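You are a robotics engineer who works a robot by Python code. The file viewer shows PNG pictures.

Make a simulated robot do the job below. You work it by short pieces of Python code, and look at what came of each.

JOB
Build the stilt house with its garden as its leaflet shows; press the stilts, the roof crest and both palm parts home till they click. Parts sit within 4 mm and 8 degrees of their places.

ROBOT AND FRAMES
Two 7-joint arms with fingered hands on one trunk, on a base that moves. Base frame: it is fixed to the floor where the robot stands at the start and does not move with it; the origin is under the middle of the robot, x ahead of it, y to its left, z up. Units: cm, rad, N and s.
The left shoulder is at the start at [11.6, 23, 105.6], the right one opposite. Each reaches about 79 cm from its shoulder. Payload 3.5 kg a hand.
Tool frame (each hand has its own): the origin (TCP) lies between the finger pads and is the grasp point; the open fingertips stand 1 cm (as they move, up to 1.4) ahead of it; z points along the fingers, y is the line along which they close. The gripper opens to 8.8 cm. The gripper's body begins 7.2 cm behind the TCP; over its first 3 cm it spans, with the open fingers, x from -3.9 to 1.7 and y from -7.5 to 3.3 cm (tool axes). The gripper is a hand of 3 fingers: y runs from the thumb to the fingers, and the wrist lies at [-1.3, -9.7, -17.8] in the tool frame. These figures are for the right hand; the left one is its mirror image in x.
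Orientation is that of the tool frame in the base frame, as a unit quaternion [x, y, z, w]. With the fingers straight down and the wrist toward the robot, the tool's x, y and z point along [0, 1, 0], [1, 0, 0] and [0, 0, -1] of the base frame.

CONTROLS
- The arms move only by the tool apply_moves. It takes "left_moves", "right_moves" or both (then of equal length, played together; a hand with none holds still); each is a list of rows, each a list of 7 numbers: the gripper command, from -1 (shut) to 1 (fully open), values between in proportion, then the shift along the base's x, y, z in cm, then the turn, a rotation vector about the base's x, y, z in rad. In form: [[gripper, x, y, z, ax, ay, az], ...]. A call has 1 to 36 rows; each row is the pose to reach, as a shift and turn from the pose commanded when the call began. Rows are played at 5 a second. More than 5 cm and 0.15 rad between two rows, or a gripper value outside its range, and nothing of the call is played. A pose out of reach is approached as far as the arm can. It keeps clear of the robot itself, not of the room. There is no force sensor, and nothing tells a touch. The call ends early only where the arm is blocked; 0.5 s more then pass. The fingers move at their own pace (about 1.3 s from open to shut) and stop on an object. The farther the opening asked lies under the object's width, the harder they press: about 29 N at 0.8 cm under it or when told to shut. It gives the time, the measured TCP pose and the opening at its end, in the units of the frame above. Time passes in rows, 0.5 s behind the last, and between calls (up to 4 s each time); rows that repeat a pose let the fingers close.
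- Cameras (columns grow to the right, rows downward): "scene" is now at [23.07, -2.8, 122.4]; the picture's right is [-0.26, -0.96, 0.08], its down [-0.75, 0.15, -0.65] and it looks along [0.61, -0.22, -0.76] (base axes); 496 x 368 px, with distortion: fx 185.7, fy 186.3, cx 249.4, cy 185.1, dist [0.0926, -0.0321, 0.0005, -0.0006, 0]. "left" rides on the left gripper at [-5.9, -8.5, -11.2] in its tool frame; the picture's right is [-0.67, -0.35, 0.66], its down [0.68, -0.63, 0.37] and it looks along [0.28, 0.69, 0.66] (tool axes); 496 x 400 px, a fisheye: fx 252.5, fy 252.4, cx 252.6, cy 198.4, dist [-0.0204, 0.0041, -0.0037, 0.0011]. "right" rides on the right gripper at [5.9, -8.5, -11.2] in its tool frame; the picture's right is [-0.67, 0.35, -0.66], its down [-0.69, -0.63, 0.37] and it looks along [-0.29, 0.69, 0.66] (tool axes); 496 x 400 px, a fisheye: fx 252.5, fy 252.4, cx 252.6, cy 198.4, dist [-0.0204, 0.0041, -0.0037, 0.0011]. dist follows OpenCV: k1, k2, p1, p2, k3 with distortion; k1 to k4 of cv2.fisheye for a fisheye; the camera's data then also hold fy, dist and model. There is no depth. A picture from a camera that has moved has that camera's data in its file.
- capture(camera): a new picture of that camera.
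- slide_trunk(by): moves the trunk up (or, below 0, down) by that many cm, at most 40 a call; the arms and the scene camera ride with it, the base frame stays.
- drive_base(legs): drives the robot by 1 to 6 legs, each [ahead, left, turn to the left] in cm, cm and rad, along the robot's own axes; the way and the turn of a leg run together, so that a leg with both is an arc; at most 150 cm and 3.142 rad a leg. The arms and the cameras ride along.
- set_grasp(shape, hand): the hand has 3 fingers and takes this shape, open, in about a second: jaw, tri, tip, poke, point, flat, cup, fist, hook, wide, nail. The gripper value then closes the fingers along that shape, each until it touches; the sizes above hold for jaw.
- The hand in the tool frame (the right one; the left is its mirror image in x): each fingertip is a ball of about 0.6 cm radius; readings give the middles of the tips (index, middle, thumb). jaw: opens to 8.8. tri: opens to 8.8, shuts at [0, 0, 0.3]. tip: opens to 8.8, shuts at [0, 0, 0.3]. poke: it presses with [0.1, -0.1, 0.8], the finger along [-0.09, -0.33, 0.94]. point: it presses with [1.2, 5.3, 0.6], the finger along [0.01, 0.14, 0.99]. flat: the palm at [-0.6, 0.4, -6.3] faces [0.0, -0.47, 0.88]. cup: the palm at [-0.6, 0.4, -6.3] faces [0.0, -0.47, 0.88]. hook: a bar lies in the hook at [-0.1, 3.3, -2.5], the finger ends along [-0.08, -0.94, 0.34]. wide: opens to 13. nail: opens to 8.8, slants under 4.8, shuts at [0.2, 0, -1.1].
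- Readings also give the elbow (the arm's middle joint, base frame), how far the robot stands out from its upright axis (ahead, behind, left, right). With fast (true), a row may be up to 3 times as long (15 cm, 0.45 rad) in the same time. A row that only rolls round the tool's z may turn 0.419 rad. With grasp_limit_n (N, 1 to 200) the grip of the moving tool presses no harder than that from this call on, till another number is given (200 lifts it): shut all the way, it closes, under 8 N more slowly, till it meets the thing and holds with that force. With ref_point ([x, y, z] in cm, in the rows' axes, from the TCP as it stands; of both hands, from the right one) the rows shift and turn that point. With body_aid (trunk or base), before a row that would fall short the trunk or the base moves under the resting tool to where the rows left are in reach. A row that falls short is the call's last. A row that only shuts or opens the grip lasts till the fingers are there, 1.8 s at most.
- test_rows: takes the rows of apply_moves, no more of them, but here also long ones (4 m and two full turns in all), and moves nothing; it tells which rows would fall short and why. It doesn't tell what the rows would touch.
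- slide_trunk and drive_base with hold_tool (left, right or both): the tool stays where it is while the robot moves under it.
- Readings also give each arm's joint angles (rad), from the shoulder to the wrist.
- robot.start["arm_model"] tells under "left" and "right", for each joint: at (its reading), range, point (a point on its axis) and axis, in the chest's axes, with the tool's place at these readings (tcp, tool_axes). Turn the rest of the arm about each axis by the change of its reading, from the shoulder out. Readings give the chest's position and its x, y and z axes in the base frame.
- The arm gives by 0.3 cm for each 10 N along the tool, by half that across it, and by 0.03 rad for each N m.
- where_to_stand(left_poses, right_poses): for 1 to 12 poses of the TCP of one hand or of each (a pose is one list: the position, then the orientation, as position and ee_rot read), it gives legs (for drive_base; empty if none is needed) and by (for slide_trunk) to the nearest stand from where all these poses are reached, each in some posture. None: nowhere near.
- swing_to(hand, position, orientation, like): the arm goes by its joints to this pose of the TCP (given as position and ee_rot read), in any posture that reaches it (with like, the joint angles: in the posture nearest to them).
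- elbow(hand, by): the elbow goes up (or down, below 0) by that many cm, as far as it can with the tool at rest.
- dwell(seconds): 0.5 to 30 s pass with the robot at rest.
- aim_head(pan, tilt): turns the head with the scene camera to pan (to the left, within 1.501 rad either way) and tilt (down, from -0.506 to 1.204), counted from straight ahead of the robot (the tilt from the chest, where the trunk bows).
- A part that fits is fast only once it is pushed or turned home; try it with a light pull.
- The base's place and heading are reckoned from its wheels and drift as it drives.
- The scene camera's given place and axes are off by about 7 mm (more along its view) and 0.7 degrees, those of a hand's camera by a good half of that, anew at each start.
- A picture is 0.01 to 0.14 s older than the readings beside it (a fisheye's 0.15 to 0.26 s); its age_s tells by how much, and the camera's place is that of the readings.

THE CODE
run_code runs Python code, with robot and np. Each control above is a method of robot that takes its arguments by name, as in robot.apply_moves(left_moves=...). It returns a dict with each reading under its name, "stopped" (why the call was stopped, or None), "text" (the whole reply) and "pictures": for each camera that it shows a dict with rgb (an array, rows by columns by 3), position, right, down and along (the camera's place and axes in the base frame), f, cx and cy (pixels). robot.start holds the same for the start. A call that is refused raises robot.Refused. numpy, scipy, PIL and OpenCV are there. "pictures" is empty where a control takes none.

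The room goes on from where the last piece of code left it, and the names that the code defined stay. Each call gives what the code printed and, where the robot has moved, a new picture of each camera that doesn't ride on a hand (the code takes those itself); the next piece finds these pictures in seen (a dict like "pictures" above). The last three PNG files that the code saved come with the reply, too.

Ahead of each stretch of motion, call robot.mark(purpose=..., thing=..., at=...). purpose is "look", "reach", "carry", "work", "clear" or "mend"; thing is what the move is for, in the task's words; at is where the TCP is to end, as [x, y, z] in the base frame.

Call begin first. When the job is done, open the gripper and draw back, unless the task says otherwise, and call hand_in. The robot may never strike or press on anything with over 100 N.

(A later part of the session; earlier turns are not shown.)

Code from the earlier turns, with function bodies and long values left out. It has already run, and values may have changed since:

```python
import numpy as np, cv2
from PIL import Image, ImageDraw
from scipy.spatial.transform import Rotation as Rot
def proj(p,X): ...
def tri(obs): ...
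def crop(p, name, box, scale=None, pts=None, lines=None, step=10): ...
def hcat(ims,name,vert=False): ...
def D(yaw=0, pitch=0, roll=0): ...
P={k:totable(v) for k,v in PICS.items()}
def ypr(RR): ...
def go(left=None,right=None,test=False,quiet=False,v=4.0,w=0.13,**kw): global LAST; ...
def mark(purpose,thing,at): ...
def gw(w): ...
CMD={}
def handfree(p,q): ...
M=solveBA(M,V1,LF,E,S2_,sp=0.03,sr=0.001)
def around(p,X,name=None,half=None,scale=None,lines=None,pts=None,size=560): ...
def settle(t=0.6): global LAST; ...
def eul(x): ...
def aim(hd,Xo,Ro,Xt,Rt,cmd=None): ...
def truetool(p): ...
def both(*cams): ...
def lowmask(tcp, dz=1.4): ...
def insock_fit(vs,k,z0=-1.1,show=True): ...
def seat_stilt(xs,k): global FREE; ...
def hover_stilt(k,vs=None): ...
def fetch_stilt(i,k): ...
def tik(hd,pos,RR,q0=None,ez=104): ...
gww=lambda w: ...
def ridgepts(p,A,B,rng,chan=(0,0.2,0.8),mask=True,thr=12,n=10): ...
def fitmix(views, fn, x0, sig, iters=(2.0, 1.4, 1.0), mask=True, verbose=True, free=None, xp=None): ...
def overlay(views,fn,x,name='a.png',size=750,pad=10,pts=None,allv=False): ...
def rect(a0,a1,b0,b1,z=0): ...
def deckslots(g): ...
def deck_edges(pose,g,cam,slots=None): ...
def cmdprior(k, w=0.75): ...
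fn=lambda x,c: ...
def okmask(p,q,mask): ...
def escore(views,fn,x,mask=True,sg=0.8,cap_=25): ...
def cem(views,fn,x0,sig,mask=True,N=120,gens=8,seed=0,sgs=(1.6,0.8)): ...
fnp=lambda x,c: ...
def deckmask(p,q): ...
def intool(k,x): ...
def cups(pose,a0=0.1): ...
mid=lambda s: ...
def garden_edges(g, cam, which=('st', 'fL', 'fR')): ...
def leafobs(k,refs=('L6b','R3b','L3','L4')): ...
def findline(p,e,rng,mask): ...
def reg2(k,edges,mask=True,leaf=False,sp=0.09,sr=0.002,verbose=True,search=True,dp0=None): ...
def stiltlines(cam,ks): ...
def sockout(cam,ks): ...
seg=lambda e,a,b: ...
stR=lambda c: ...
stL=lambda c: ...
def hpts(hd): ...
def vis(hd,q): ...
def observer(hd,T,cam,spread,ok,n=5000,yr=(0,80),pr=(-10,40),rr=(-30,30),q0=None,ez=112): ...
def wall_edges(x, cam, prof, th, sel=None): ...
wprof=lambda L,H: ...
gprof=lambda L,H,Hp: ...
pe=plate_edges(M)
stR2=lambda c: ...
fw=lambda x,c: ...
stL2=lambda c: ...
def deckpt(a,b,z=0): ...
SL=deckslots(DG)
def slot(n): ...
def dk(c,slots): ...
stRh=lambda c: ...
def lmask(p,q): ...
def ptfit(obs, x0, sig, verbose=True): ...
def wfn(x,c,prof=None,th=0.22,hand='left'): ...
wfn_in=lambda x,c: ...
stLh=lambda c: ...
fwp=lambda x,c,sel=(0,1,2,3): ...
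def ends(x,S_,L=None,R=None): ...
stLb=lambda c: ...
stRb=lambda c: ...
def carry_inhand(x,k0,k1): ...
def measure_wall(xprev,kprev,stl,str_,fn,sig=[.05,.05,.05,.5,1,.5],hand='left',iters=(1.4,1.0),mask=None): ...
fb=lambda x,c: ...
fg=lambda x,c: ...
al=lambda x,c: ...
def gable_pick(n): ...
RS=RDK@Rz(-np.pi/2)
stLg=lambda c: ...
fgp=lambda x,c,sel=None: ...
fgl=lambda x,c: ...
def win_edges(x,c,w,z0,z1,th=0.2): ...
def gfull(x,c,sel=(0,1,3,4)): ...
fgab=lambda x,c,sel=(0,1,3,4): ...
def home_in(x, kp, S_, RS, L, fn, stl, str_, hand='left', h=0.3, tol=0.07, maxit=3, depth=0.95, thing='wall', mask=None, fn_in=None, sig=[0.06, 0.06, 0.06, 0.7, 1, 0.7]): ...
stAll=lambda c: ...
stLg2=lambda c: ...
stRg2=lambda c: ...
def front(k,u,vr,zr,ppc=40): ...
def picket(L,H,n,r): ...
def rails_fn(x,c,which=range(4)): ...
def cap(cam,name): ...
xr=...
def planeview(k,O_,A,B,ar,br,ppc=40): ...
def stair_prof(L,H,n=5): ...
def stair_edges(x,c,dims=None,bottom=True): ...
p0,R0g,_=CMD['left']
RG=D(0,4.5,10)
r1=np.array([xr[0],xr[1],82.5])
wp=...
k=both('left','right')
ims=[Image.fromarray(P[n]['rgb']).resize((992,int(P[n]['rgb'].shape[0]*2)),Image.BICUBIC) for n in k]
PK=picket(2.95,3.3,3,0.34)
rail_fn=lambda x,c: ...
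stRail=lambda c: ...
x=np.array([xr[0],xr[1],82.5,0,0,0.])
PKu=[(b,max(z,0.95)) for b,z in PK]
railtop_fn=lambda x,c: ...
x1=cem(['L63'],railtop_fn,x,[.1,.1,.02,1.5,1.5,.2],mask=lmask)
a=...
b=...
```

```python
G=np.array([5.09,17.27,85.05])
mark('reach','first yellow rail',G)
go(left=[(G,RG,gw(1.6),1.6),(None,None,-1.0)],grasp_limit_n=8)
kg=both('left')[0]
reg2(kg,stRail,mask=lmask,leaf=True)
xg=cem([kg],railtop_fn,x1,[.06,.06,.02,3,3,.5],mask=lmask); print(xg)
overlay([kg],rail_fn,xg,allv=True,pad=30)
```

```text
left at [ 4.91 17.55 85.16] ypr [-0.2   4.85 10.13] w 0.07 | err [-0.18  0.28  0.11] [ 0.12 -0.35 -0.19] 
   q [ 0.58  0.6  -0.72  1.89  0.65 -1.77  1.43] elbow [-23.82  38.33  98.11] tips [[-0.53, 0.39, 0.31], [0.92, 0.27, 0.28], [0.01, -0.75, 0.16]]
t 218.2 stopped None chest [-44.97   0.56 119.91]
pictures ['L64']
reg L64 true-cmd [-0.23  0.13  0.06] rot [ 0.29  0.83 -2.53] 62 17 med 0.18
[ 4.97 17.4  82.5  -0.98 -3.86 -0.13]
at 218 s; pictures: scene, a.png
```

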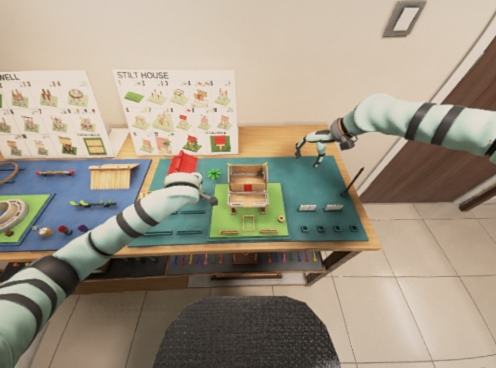

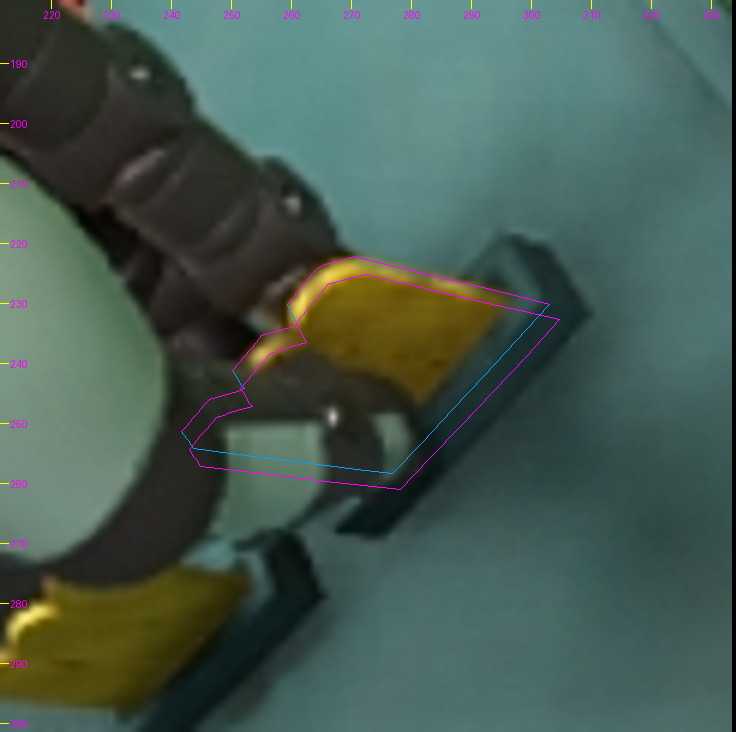

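```python
S_=slot('pR'); 
xg0=np.array([xg[0],xg[1],82.5,-0.5,-1.5,0])
pos,RR=aim('left',xg0[:3],eul(xg0[3:]),S_+[0,0,1.1],RS); print(pos,ypr(RR))
G=CMD['left'][0]
wp=[(G+[0,0,1.6],None,None,1.6),(np.array([3.6,16.8,91.0]),D(-8,4.5,10),None),(np.array([-1.8,13.0,95.8]),D(-32,4.5,10),None),(np.array([-3.2,3.5,96.2]),D(-64,4.5,10),None),(pos+[-0.2,1.0,1.0],RR,None),(pos,RR,None,1.0)]
mark('carry','first yellow rail',pos-[0,0,2.05])
go(left=wp); settle(0.5); k=both('left','right')
reg2(k[0],stLg,mask=lmask); reg2(k[1],stRg2,leaf=True)
x=carry_inhand(xg0,kg,k[0]); print(x)
overlay(k,rail_fn,x,allv=True,pad=25)
Image.fromarray(P[k[0]]['rgb']).resize((992,800),Image.BICUBIC).save('b.png')
```

```text
[-2.38 -6.01 94.82] [-89.16   2.98   9.94]
left at [-2.66 -5.94 94.81] ypr [-89.07   3.01  10.03] w 0.02 | err [-0.28  0.07 -0.01] [-0.03 -0.09  0.09] 
   q [ 0.96  0.42 -0.84  1.82  1.46 -1.44  0.09] elbow [-14.81  30.07 103.45] tips [[-0.53, 0.39, 0.31], [1.0, 0.45, 0.34], [0.02, -0.62, 0.19]]
t 222.3 stopped None chest [-45.08   0.44 119.82]
pictures ['L65', 'R65']
reg L65 true-cmd [-0.25  0.24 -0.03] rot [-1.13  0.66  1.19] 169 0 med 0.11
reg R65 true-cmd [-0.   -0.07 -0.01] rot [ 0.58  0.52 -2.76] 120 18 med 0.11
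[ -2.64  -5.79  92.18 -89.21   0.33  -0.17]
at 223 s; pictures: scene, a.png, b.png
```

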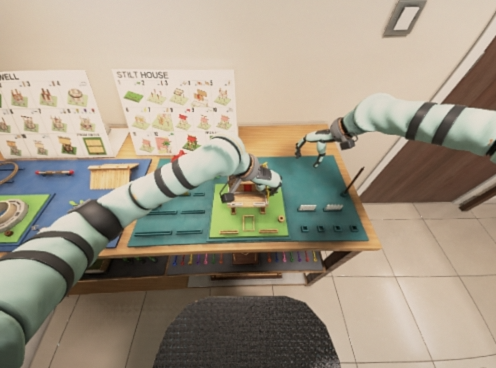

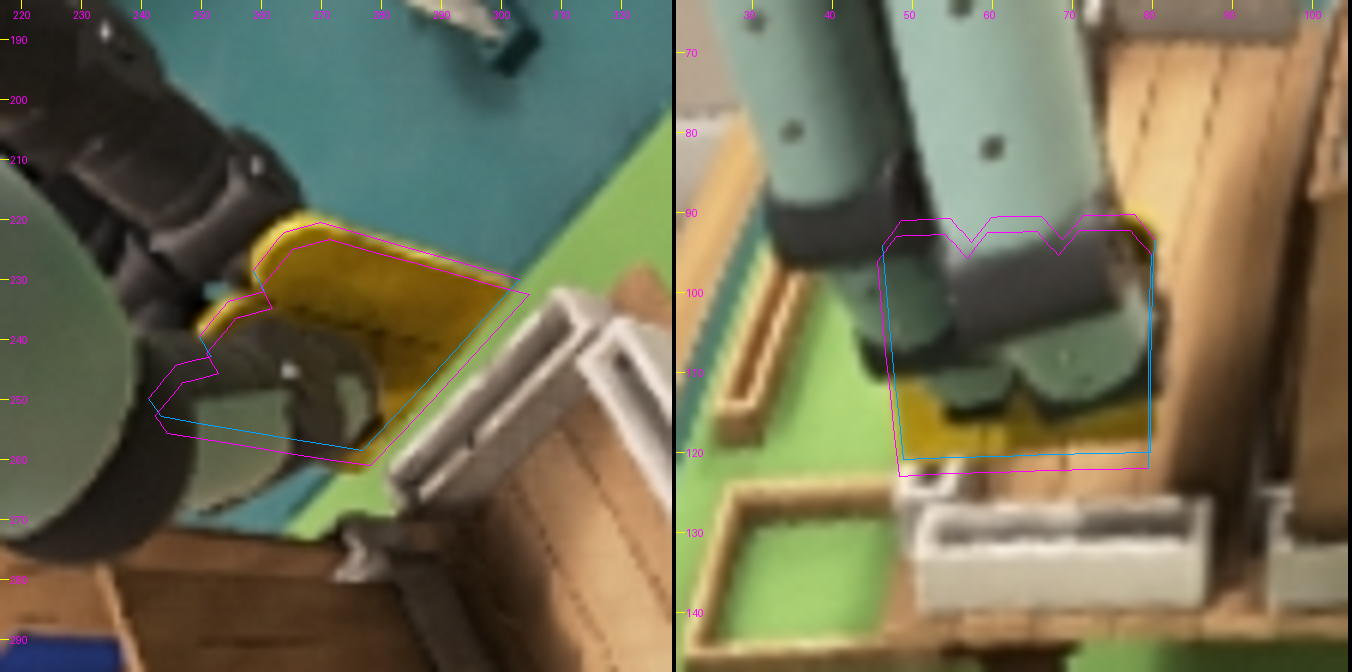

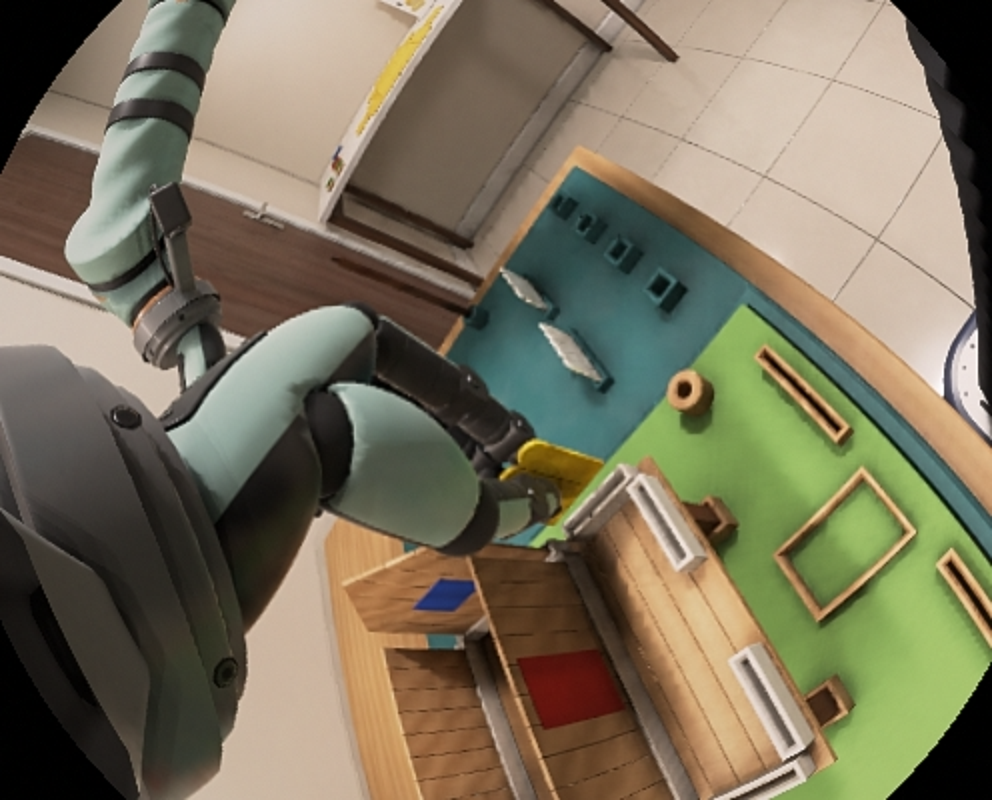

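```python
def yel(p):
    if '_y' not in p:
        a=p['rgb'].astype(float); r,g,b=a[...,0],a[...,1],a[...,2]
        p['_y']=((b<0.33*r)&(g>0.62*r)&(r>60))
        p['_yd']=cv2.dilate(p['_y'].astype(np.uint8),np.ones((5,5),np.uint8))
    return p['_yd']
def toolhit(k_hand,p,X,m=0.12):
    pass
def ymask(p,q):
    q=np.asarray(q,float); H,W=p['rgb'].shape[:2]
    i=np.clip(np.round(q[...,1]).astype(int),0,H-1); j=np.clip(np.round(q[...,0]).astype(int),0,W-1)
    ok=yel(p)[i,j]>0
    return ok&lmask(p,q)
def rail_fn2(x,c):
    ed=wall_edges(x,c,PK,0.24)
    if c['cam']=='left': return ed
    # observer: only the lowest part
    return [e for e in wall_edges(x,c,[(-1.475,0),(1.475,0),(1.475,0.8),(-1.475,0.8)],0.24) if min(e[0][2],e[1][2])<x[2]+0.4]
x0=x.copy()
xa=cem(k,rail_fn2,x0,[.1,.1,.1,3,4,3],mask=ymask,N=150,gens=10); print(xa)
xb=fitmix(k,rail_fn2,xa,[.1,.1,.1,3,4,3],iters=(1.3,1.0),mask=ymask)
overlay(k,rail_fn,xb,allv=True,pad=12); ends(xb,S_,2.95,RS)
```

```text
[ -2.67  -5.72  92.43 -84.88  -1.41  -0.01]
[-2.611, -5.742, 92.42, -84.551, -0.178, 1.536] 
  +- [0.01, 0.01, 0.01, 0.58, 0.42, 0.39] 
   {'L65': (34, 0.12), 'R65': (12, 0.21)} {}
ends [array([-0.21,  1.12,  1.28]), array([ 0.05, -1.82,  1.2 ])] tilt -0.1775925989142665
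at 223 s; pictures: a.png
```

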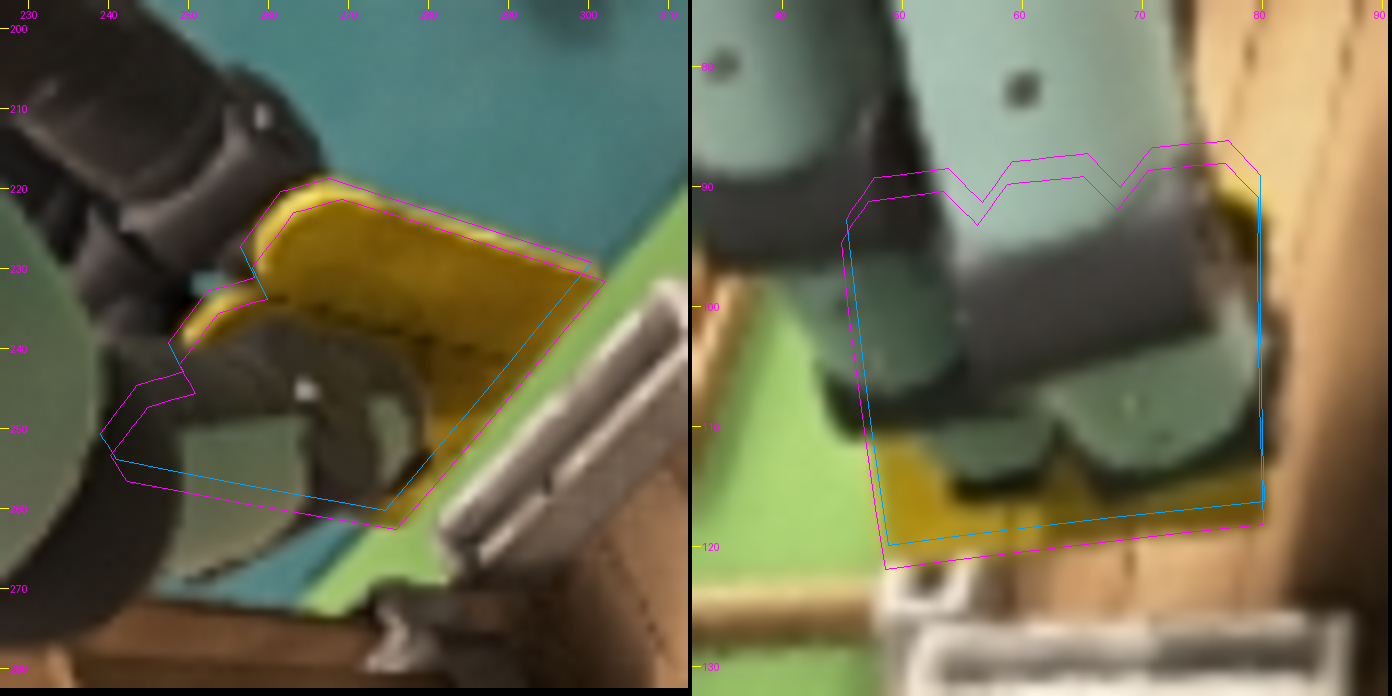

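```python
def rail_fn3(x,c):
    L,H,th=x[6:9]
    if c['cam']=='left': return wall_edges(x[:6],c,picket(L,H,3,0.34),th)
    return [e for e in wall_edges(x[:6],c,[(-L/2,0),(L/2,0),(L/2,0.8),(-L/2,0.8)],th) if min(e[0][2],e[1][2])<x[2]+0.4]
xc=fitmix(k,rail_fn3,np.r_[xb,2.95,3.3,0.24],[.1,.1,.1,3,4,3,.05,.15,.03],iters=(1.3,1.0),mask=ymask)
ends(xc[:6],S_,xc[6],RS)
Tp,TR=truetool(P[k[0]]); print('in hand',TR.T@(xc[:3]-Tp),np.degrees(Rot.from_matrix(D(0).T@TR.T@eul(xc[3:6])).as_rotvec()))
ims=[around(P[k[0]],[xc[:3]+[0,0,1.3]],half=40,size=720),around(P[k[1]],[xc[:3]+[0,0,1]],half=30,size=720)]
hcat(ims,'b.png')
overlay(k,lambda x,c:wall_edges(x[:6],c,picket(x[6],x[7],3,0.34),x[8])+dk(c,('pR',))[-4:],xc,allv=True,pad=8)
```

```text
[-2.607, -5.738, 92.419, -84.682, 1.628, 1.046, 2.95, 3.18, 0.234] 
  +- [0.02, 0.01, 0.02, 0.64, 1.38, 0.67, 0.03, 0.08, 0.02] 
   {'L65': (34, 0.1), 'R65': (12, 0.18)} {}
ends [array([-0.21,  1.12,  1.27]), array([ 0.05, -1.82,  1.21])] tilt 1.6284514078729395
in hand [-0.37 -0.15  2.34] [-8.71  4.97  3.65]
at 223 s; pictures: b.png, a.png
```

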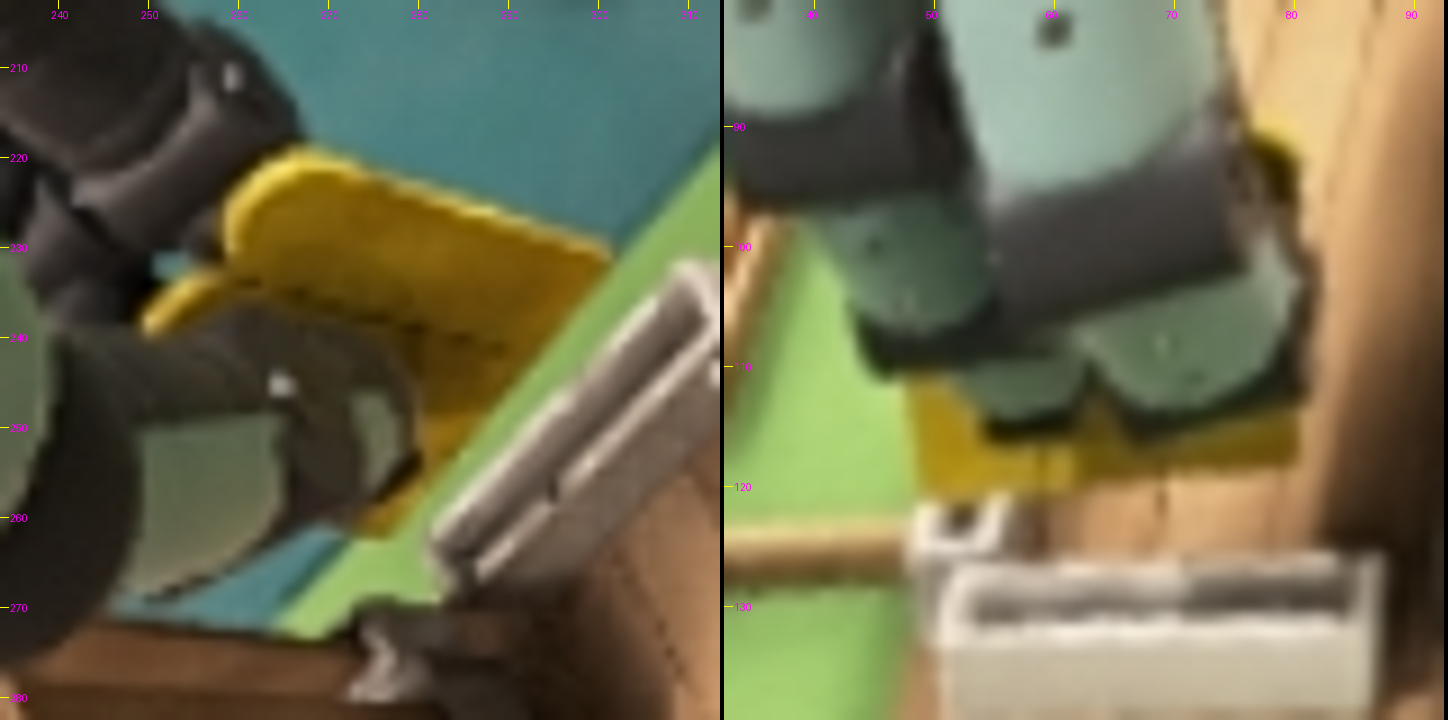

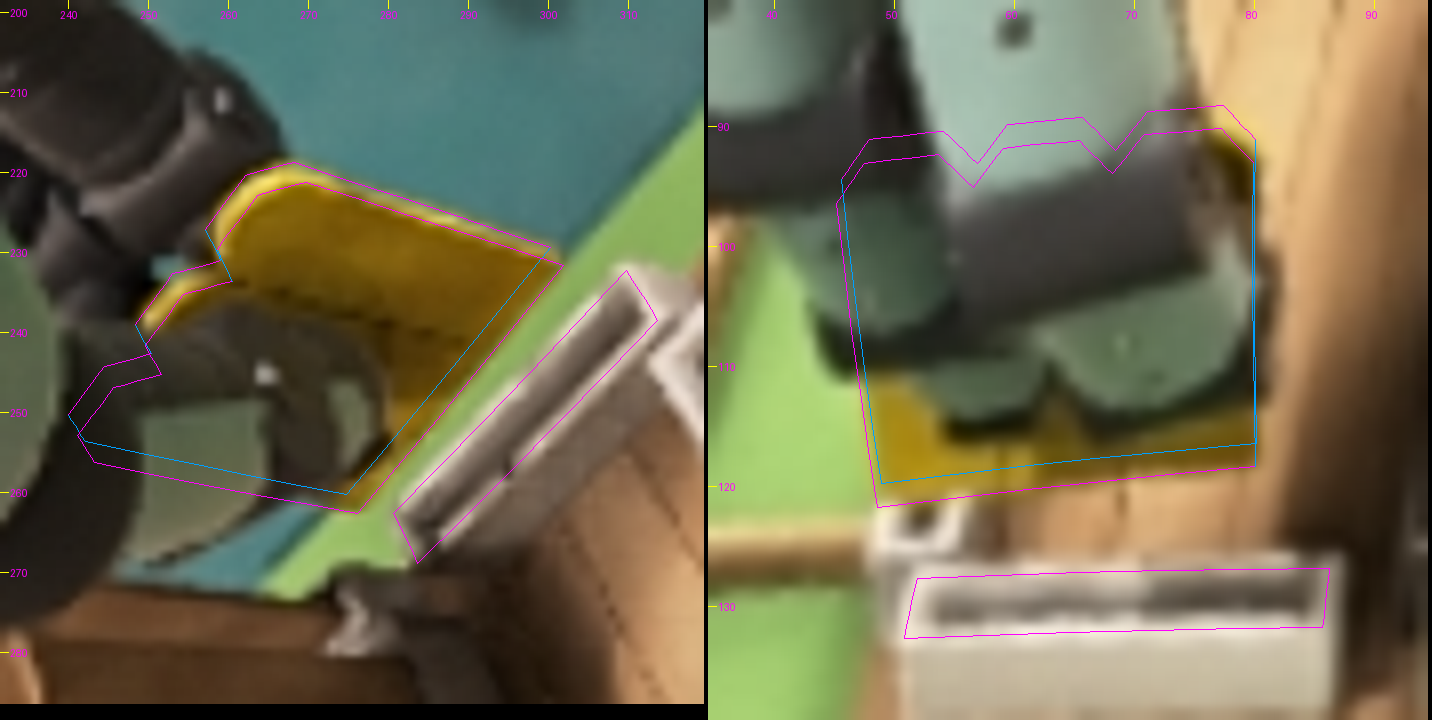

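```python
RL,RH,RTH=2.95,3.16,0.24
PK=picket(RL,RH,3,0.34)
def rail_fn2(x,c):
    if c['cam']=='left': return wall_edges(x,c,PK,RTH)
    return [e for e in wall_edges(x,c,[(-RL/2,0),(RL/2,0),(RL/2,0.8),(-RL/2,0.8)],RTH) if min(e[0][2],e[1][2])<x[2]+0.4]
def remeasure(x,kp,fn,stl,str_,mask,hand='left',sig=(.05,.05,.05,.7,1,.7),iters=(1.6,1.2,1.0),show=None,extra=None,pad=10):
    settle(0.5); k=both('left','right')
    reg2(k[0],stl,mask=lmask); reg2(k[1],str_,leaf=True,mask=lmask)
    x0=carry_inhand(x,kp,k[0 if hand=='left' else 1])
    x1=fitmix(k,fn,x0,sig,iters=iters,mask=mask); print('vs carried',x1-x0)
    overlay(k,lambda x,c:(show or fn)(x,c)+(extra(c) if extra else []),x1,allv=True,pad=pad)
    return x1,k
def slotlines(n):
    a0,a1,b0,b1=SL[n]; return lambda c:[(deckpt(*A),deckpt(*B),True) for A,B in rect(a0,a1,b0,b1)]
rail_show=lambda x,c:wall_edges(x,c,PK,RTH)
x=xc[:6].copy()
pos,RR=aim('left',x[:3],eul(x[3:]),S_+[0,0,0.3],RS); print(pos-CMD['left'][0],ypr(RR))
mark('carry','first yellow rail',pos-[0,0,1.25])
go(left=[(pos+[0,0,0.3],RR,None),(pos,RR,None)],quiet=True)
x,k=remeasure(x,k[0],rail_fn2,stLg,stRg2,ymask,show=rail_show,extra=slotlines('pR')); ends(x,S_,RL,RS)
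```

```text
[ 0.37 -0.03 -0.94] [-94.07   4.67   8.95]
pictures ['L66', 'R66']
reg L66 true-cmd [-0.17  0.24  0.01] rot [-1.8   0.    2.45] 153 0 med 0.11
reg R66 true-cmd [ 0.01 -0.06  0.01] rot [ 0.15  0.75 -2.68] 120 18 med 0.12
[-2.191, -5.843, 91.543, -89.945, -0.251, -0.7] 
  +- [0.01, 0.01, 0.01, 0.47, 0.38, 0.34] 
   {'L66': (34, 0.09), 'R66': (11, 0.23)} {}
vs carried [ 0.01  0.02  0.02 -0.38  0.1  -0.71]
ends [array([0.03, 1.55, 0.35]), array([ 0.02, -1.4 ,  0.38])] tilt -0.2506792158216922
at 224 s; pictures: scene, a.png
```

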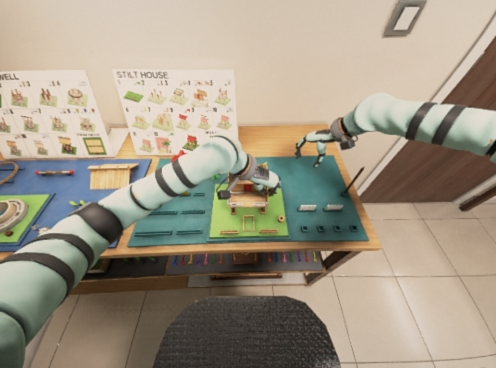

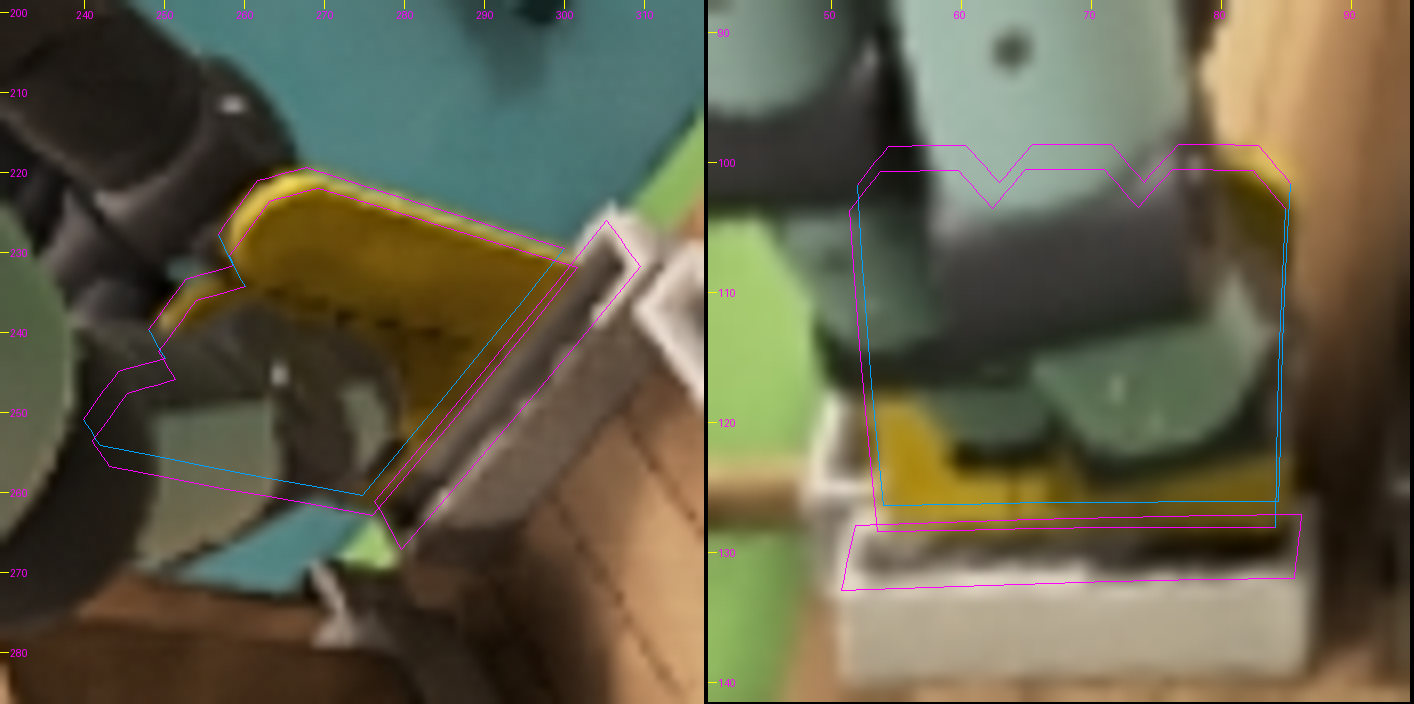

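```python
pos,RR=aim('left',x[:3],eul(x[3:]),S_+[0,0,0.2],eul(x[3:])); 
mark('carry','first yellow rail',pos-[0,0,1.12])
go(left=[(pos,None,None),(pos-[0,0,0.45],None,None),(pos-[0,0,1.12],None,None)],quiet=True)
railtop2=lambda x,c:[(e[0],e[1],e[2] and c['cam']=='left')+tuple(e[3:]) for e in wall_edges(x,c,[(b,max(z,1.0)) for b,z in PK],RTH) if max(e[0][2],e[1][2])>x[2]+1.2]
x,k=remeasure(x,k[0],railtop2,stLg,stRg2,ymask,show=rail_show,extra=slotlines('pR'),sig=(.03,.03,.2,.5,1,1)); ends(x,S_,RL,RS)
```

```text
pictures ['L67', 'R67']
reg L67 true-cmd [-0.17  0.26 -0.03] rot [0.04 1.27 1.34] 138 0 med 0.13
reg R67 true-cmd [-0.   -0.05  0.01] rot [-0.04  0.52 -2.94] 109 18 med 0.12
[-2.27, -5.8, 90.212, -89.871, -0.207, -0.723] 
  +- [0.02, 0.03, 0.06, 0.49, 0.88, 0.63] 
   {'L67': (23, 0.1)} {}
vs carried [-0.   -0.   -0.01  0.09  0.09  0.02]
ends [array([-0.01,  1.47, -0.98]), array([-0.02, -1.48, -0.95])] tilt -0.20695354023207307
at 225 s; pictures: scene, a.png
```

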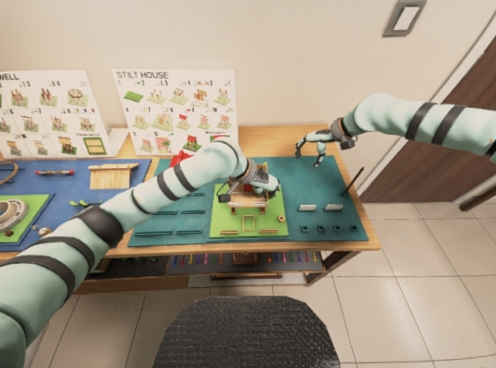

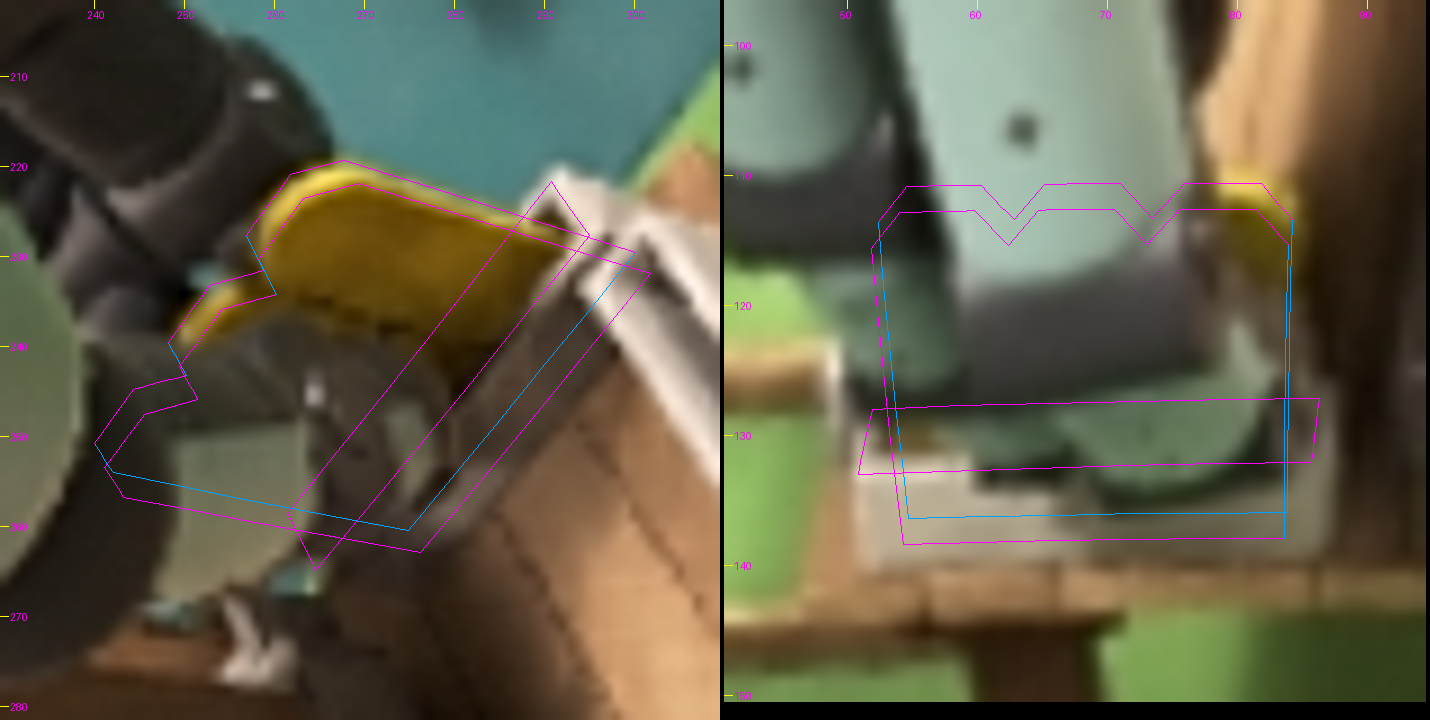

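```python
XR=[]
for i in (1,2,3):
    x0=np.array([xr[2*i],xr[2*i+1],82.5+3.3-RH,0,0,0.])
    xx=cem(['L63','L64'] if i>1 else ['L63','L64'],railtop_fn,x0-[0,0,3.3-RH,0,0,0],[.08,.08,.01,1,1,.1],mask=ymask); print(i,xx); XR.append(xx)
ims=[]
for kk in('L63','L64'):
    ims.append(crop(P[kk],None,(150,250,300,370),5,lines=[np.array(e[:2]) for i in (1,2,3) for e in wall_edges(np.array([xr[2*i],xr[2*i+1],82.64,0,0,0.]),P[kk],PK,RTH) if e[2]]))
hcat(ims,'a.png')
```

```text
1 [ 4.91 22.39 82.5  -1.8  -0.01  0.03]
2 [ 5.01 27.4  82.5  -1.86 -1.35  0.01]
3 [ 4.94 32.36 82.5  -1.91 -0.95  0.  ]
at 225 s; pictures: a.png
```

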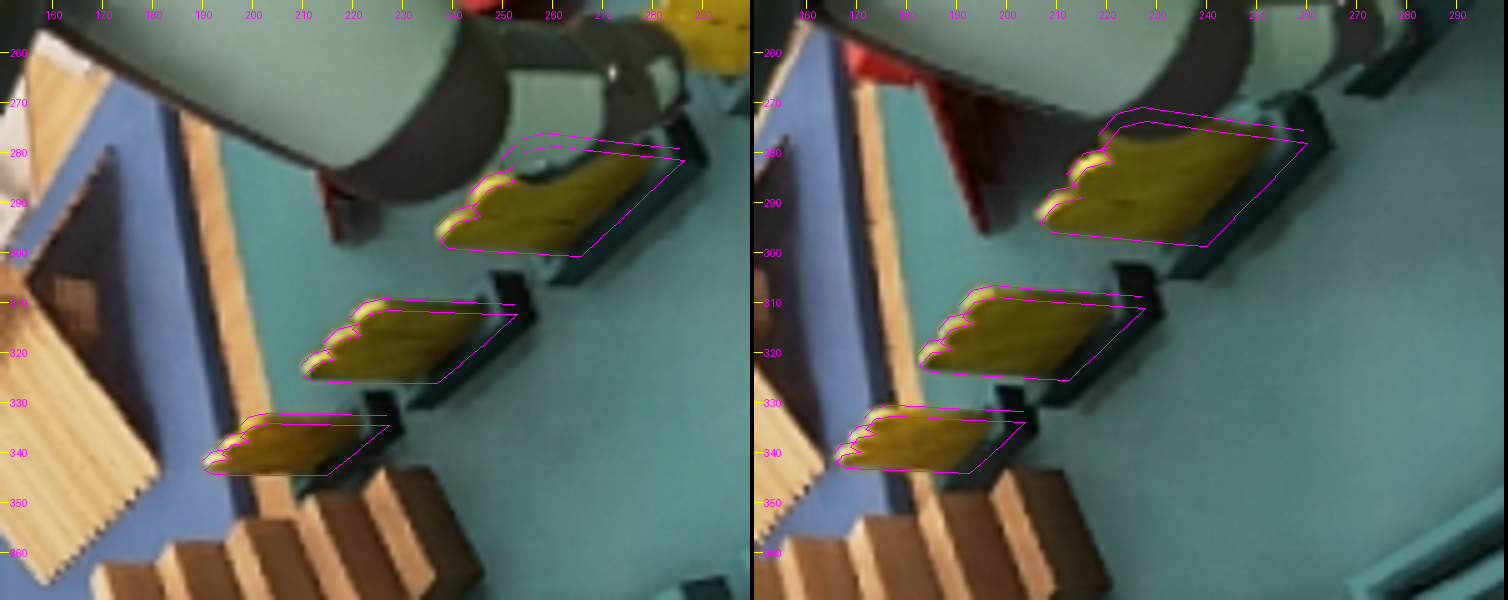

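```python
Xr=np.array([[8,19.5,82.5],[8,32,82.5],[22,19.5,82.5],[22,32,82.5],[8,25.7,87.5],[22,25.7,87.5]])
sel=[]
for kk,p in P.items():
    q=proj(p,Xr); 
    if ((Xr-p['position'])@p['along']).min()<2: continue
    ok=handfree(p,q)
    a=p['rgb'].astype(int); x0,y0=np.clip(q.min(0).astype(int),0,None); x1_,y1_=q.max(0).astype(int)
    s=a[y0:y1_,x0:x1_]; red=((s[...,0]>1.9*s[...,1])&(s[...,0]>1.9*s[...,2])&(s[...,0]>90)).sum()
    if red>600: sel.append((red,kk,int(ok.sum()),np.round(p['position'],0).tolist(),'d'+kk in M))
sel.sort(reverse=True)
for s in sel[:40]: print(s)
```

```text
(np.int64(6231), 'L3', 2, [23.0, 8.0, 112.0], True)
(np.int64(5092), 'L5', 6, [-8.0, 34.0, 109.0], True)
(np.int64(5078), 'R40', 6, [-5.0, 6.0, 104.0], True)
(np.int64(5072), 'R41', 6, [-5.0, 6.0, 103.0], True)
(np.int64(4654), 'L4', 1, [23.0, 32.0, 106.0], True)
(np.int64(4250), 'L48g', 5, [-11.0, 24.0, 98.0], False)
(np.int64(3650), 'L52', 5, [-2.0, -5.0, 105.0], True)
(np.int64(3618), 'L49', 4, [-2.0, -5.0, 107.0], True)
(np.int64(3597), 'L51', 5, [-2.0, -5.0, 106.0], True)
(np.int64(3561), 'L50', 5, [-3.0, -5.0, 107.0], True)
(np.int64(3106), 'L57', 5, [-14.0, 16.0, 118.0], True)
(np.int64(3100), 'L56', 5, [-14.0, 16.0, 118.0], False)
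(np.int64(2834), 'L11', 2, [-6.0, 20.0, 106.0], True)
(np.int64(2831), 'L8', 2, [-6.0, 20.0, 106.0], True)
(np.int64(2831), 'L40', 2, [-6.0, 20.0, 106.0], True)
(np.int64(2831), 'L28', 2, [-6.0, 20.0, 106.0], True)
(np.int64(2831), 'L22', 2, [-6.0, 20.0, 106.0], True)
(np.int64(2830), 'L34', 2, [-6.0, 20.0, 106.0], False)
(np.int64(2829), 'L30', 2, [-6.0, 20.0, 106.0], True)
(np.int64(2828), 'L7', 2, [-6.0, 20.0, 106.0], True)
(np.int64(2828), 'L14', 2, [-6.0, 20.0, 106.0], True)
(np.int64(2826), 'L33', 2, [-6.0, 20.0, 106.0], True)
(np.int64(2825), 'L24', 2, [-6.0, 20.0, 106.0], True)
(np.int64(2825), 'L23', 2, [-6.0, 20.0, 106.0], True)
(np.int64(2824), 'L37', 2, [-6.0, 20.0, 106.0], False)
(np.int64(2823), 'L27', 2, [-6.0, 20.0, 106.0], True)
(np.int64(2821), 'L38', 2, [-6.0, 20.0, 106.0], False)
(np.int64(2820), 'L41', 2, [-6.0, 20.0, 106.0], True)
(np.int64(2818), 'L36', 2, [-6.0, 20.0, 106.0], False)
(np.int64(2818), 'L29', 2, [-6.0, 20.0, 106.0], True)
(np.int64(2817), 'L10', 2, [-6.0, 20.0, 106.0], True)
(np.int64(2816), 'L13', 2, [-6.0, 20.0, 106.0], True)
(np.int64(2814), 'L25', 2, [-6.0, 20.0, 106.0], True)
(np.int64(2813), 'L26', 2, [-6.0, 20.0, 106.0], True)
(np.int64(2812), 'L32', 2, [-6.0, 20.0, 106.0], True)
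(np.int64(2812), 'L31', 2, [-6.0, 20.0, 106.0], True)
(np.int64(2810), 'L21', 2, [-6.0, 20.0, 106.0], True)
(np.int64(2809), 'L42', 2, [-6.0, 20.0, 106.0], True)
(np.int64(2808), 'L6', 2, [-6.0, 20.0, 106.0], True)
(np.int64(2805), 'L6b', 2, [-6.0, 20.0, 106.0], True)
at 225 s; pictures: none, as the robot has not moved
```

```python
ims=[around(P[kk],Xr,size=720) for kk in('L3','L5','R40','L4')]
print([i.size for i in ims])
hcat(ims[:2],'a.png'); hcat(ims[2:],'b.png')
```

```text
[(592, 592), (720, 720), (608, 608), (600, 600)]
at 225 s; pictures: a.png, b.png
```

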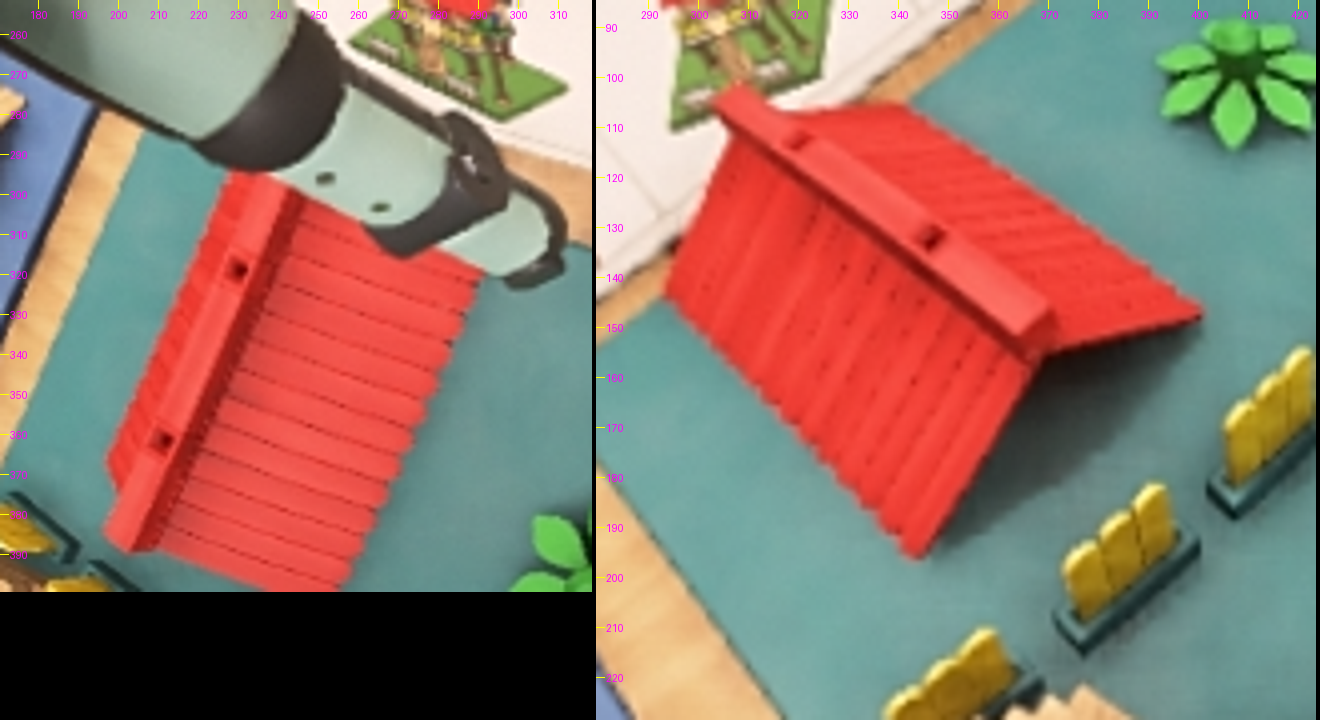

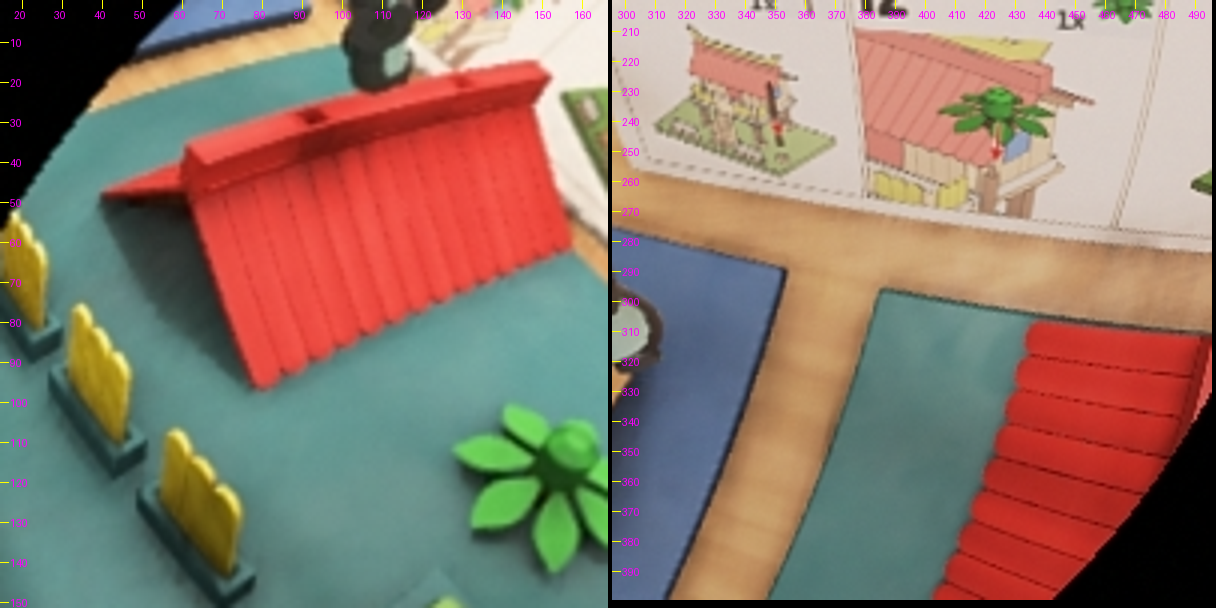

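```python
pts={'nl':[('L5',(364.2,151.4)),('R40',(61.5,35.75)),('L3',(196.5,385.25))],'nr':[('L5',(371.2,146)),('R40',(65.5,40.75)),('L3',(203.75,389.25))],
'fl':[('L5',(303,104.4)),('R40',(148.75,14.75))],'fr':[('L5',(308.2,101)),('R40',(152.75,18.25))],
'hf':[('L5',(319.2,112.4)),('R40',(130.5,20)),('L3',(230,318.75))],'hn':[('L5',(346.6,131.6)),('R40',(93.75,28.5)),('L3',(211.25,361.5))],
'enl':[('L5',(344.2,196)),('R40',(40.25,48.25))],'enr':[('L5',(400.8,147.4)),('R40',(78.75,97))],'efr':[('L5',(341.2,105)),('R40',(158.5,60.75))]}
RX={}
for n,o in pts.items():
    X,e=tri([(P[a],b) for a,b in o]); RX[n]=X; print(n,X,e)
```

```text
nl [ 9.26 26.18 87.4 ] [array([-0.2, -0.2]), array([-0.2,  0.2]), array([-0., -0.])]
nr [ 9.31 25.11 87.3 ] [array([-0.5, -0.1]), array([0.3, 0.8]), array([-0.7,  0.2])]
fl [23.2  26.2  87.46] [array([0., 0.]), array([ 0., -0.])]
fr [23.15 25.22 87.45] [array([-0.1, -0.2]), array([-0.2,  0.1])]
hf [19.32 25.71 87.43] [array([0.3, 0. ]), array([0. , 0.1]), array([-0.3, -0.4])]
hn [13.32 25.63 87.44] [array([-0.4, -0.3]), array([-0.3,  0.4]), array([-0.1,  0.1])]
enl [ 9.35 30.72 82.81] [array([-0.2, -0.3]), array([-0.3,  0.3])]
enr [ 9.38 20.56 82.77] [array([0.2, 0.2]), array([ 0.2, -0.2])]
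efr [23.   20.49 82.98] [array([-0.2, -0.4]), array([-0.4,  0.3])]
at 225 s; pictures: none, as the robot has not moved
```

```python
PR_cmd=(CMD['left'][0].copy(),CMD['left'][1].copy()); PR_x=x.copy(); PR_k=k
p0=CMD['left'][0]
G=np.array([4.96+0.2,22.41-0.22,85.08])
mark('clear','first yellow rail',p0+[0,0,3.2])
go(left=[(None,None,gw(1.6),None,2),(p0+[-0.2,0,3.3],None,None,2)],quiet=True)
mark('reach','second yellow rail',G)
go(left=[(np.array([-3.2,3.5,96.2]),D(-64,4.5,10),gw(2.0)),(np.array([-1.6,14.0,95.4]),D(-30,4.5,10),None),(np.array([3.8,20.8,91.3]),D(-5,4.5,10),None),(G+[0,0,2.8],RG,None,3),(G,RG,gw(1.6),1.5),(None,None,-1.0)],grasp_limit_n=8)
kg=both('left')[0]
stRail2=lambda c: [seg(pe[0],0,0.2),seg(pe[3],0.3,1)]+sockout(c,['FL'])
reg2(kg,stRail2,mask=lmask,leaf=True)
xg=cem([kg],railtop2,np.array([4.96,22.41,82.64,0,0,0]),[.06,.06,.02,3,3,.5],mask=ymask); print(xg)
overlay([kg],rail_show,xg,allv=True,pad=30)
```

```text
left at [ 5.12 22.43 85.07] ypr [ 0.31  4.65 10.04] w 0.23 | err [-0.04  0.24 -0.01] [ 0.04 -0.15  0.31] 
   q [ 0.53  0.72 -0.67  1.91  0.69 -1.66  1.36] elbow [-25.67  41.34  99.22] tips [[-0.49, 0.36, 0.3], [0.85, 0.52, 0.31], [0.01, -0.62, 0.27]]
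t 233.2 stopped None chest [-45.11   0.39 119.82]
pictures ['L68']
reg L68 true-cmd [-0.07  0.04 -0.03] rot [-0.2   0.22 -1.23] 48 17 med 0.11
[ 4.94 22.4  82.65  3.66  6.35  0.01]
at 233 s; pictures: scene, a.png
```

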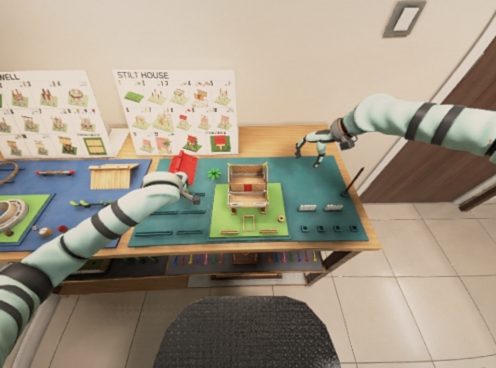

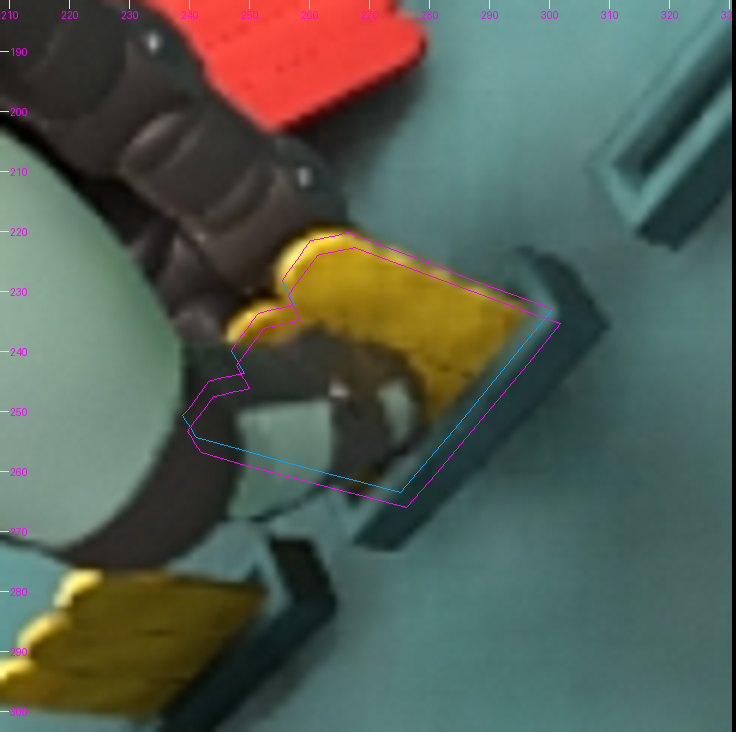

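```python
S_=slot('pL'); pos=PR_cmd[0]+S_-slot('pR')+[0,0,1.95]; RR=PR_cmd[1]
G=CMD['left'][0]
wp=[(G+[0,0,1.6],None,None,1.6),(np.array([3.4,21.0,91.0]),D(-10,4.5,10),None),(np.array([-1.5,14.5,95.6]),D(-48,4.5,10),None),(np.array([-2.6,8.0,95.7]),D(-85,4.5,9.5),None),(pos,RR,None,1.5)]
mark('carry','second yellow rail',pos-[0,0,1.95])
go(left=wp); settle(0.5); k=both('left','right')
reg2(k[0],stLg,mask=lmask); reg2(k[1],stRg2,leaf=True)
x=carry_inhand(PR_x,PR_k[0],k[0]); print(x)
overlay(k,lambda x,c:rail_show(x,c)+slotlines('pL')(c),x,allv=True,pad=15)
Image.fromarray(P[k[0]]['rgb']).resize((992,800),Image.BICUBIC).save('b.png')
```

```text
left at [-2.16  5.52 94.63] ypr [-93.78   4.52   9.05] w 0.23 | err [-0.01  0.12  0.08] [ 0.14 -0.12  0.29] 
   q [ 0.86  0.77 -0.77  1.93  1.76 -1.32 -0.25] elbow [-18.32  40.55 106.01] tips [[-0.45, 0.51, 0.37], [0.84, 0.56, 0.31], [0.01, -0.62, 0.27]]
t 237.0 stopped None chest [-45.08   0.37 119.82]
pictures ['L69', 'R69']
reg L69 true-cmd [-0.01  0.27 -0.04] rot [-0.14 -0.19  0.2 ] 184 0 med 0.10
reg R69 true-cmd [-0.01 -0.01  0.03] rot [-0.45  0.05 -2.97] 144 18 med 0.11
[ -2.18   5.64  92.15 -89.78   0.21  -0.8 ]
at 237 s; pictures: scene, a.png, b.png
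```

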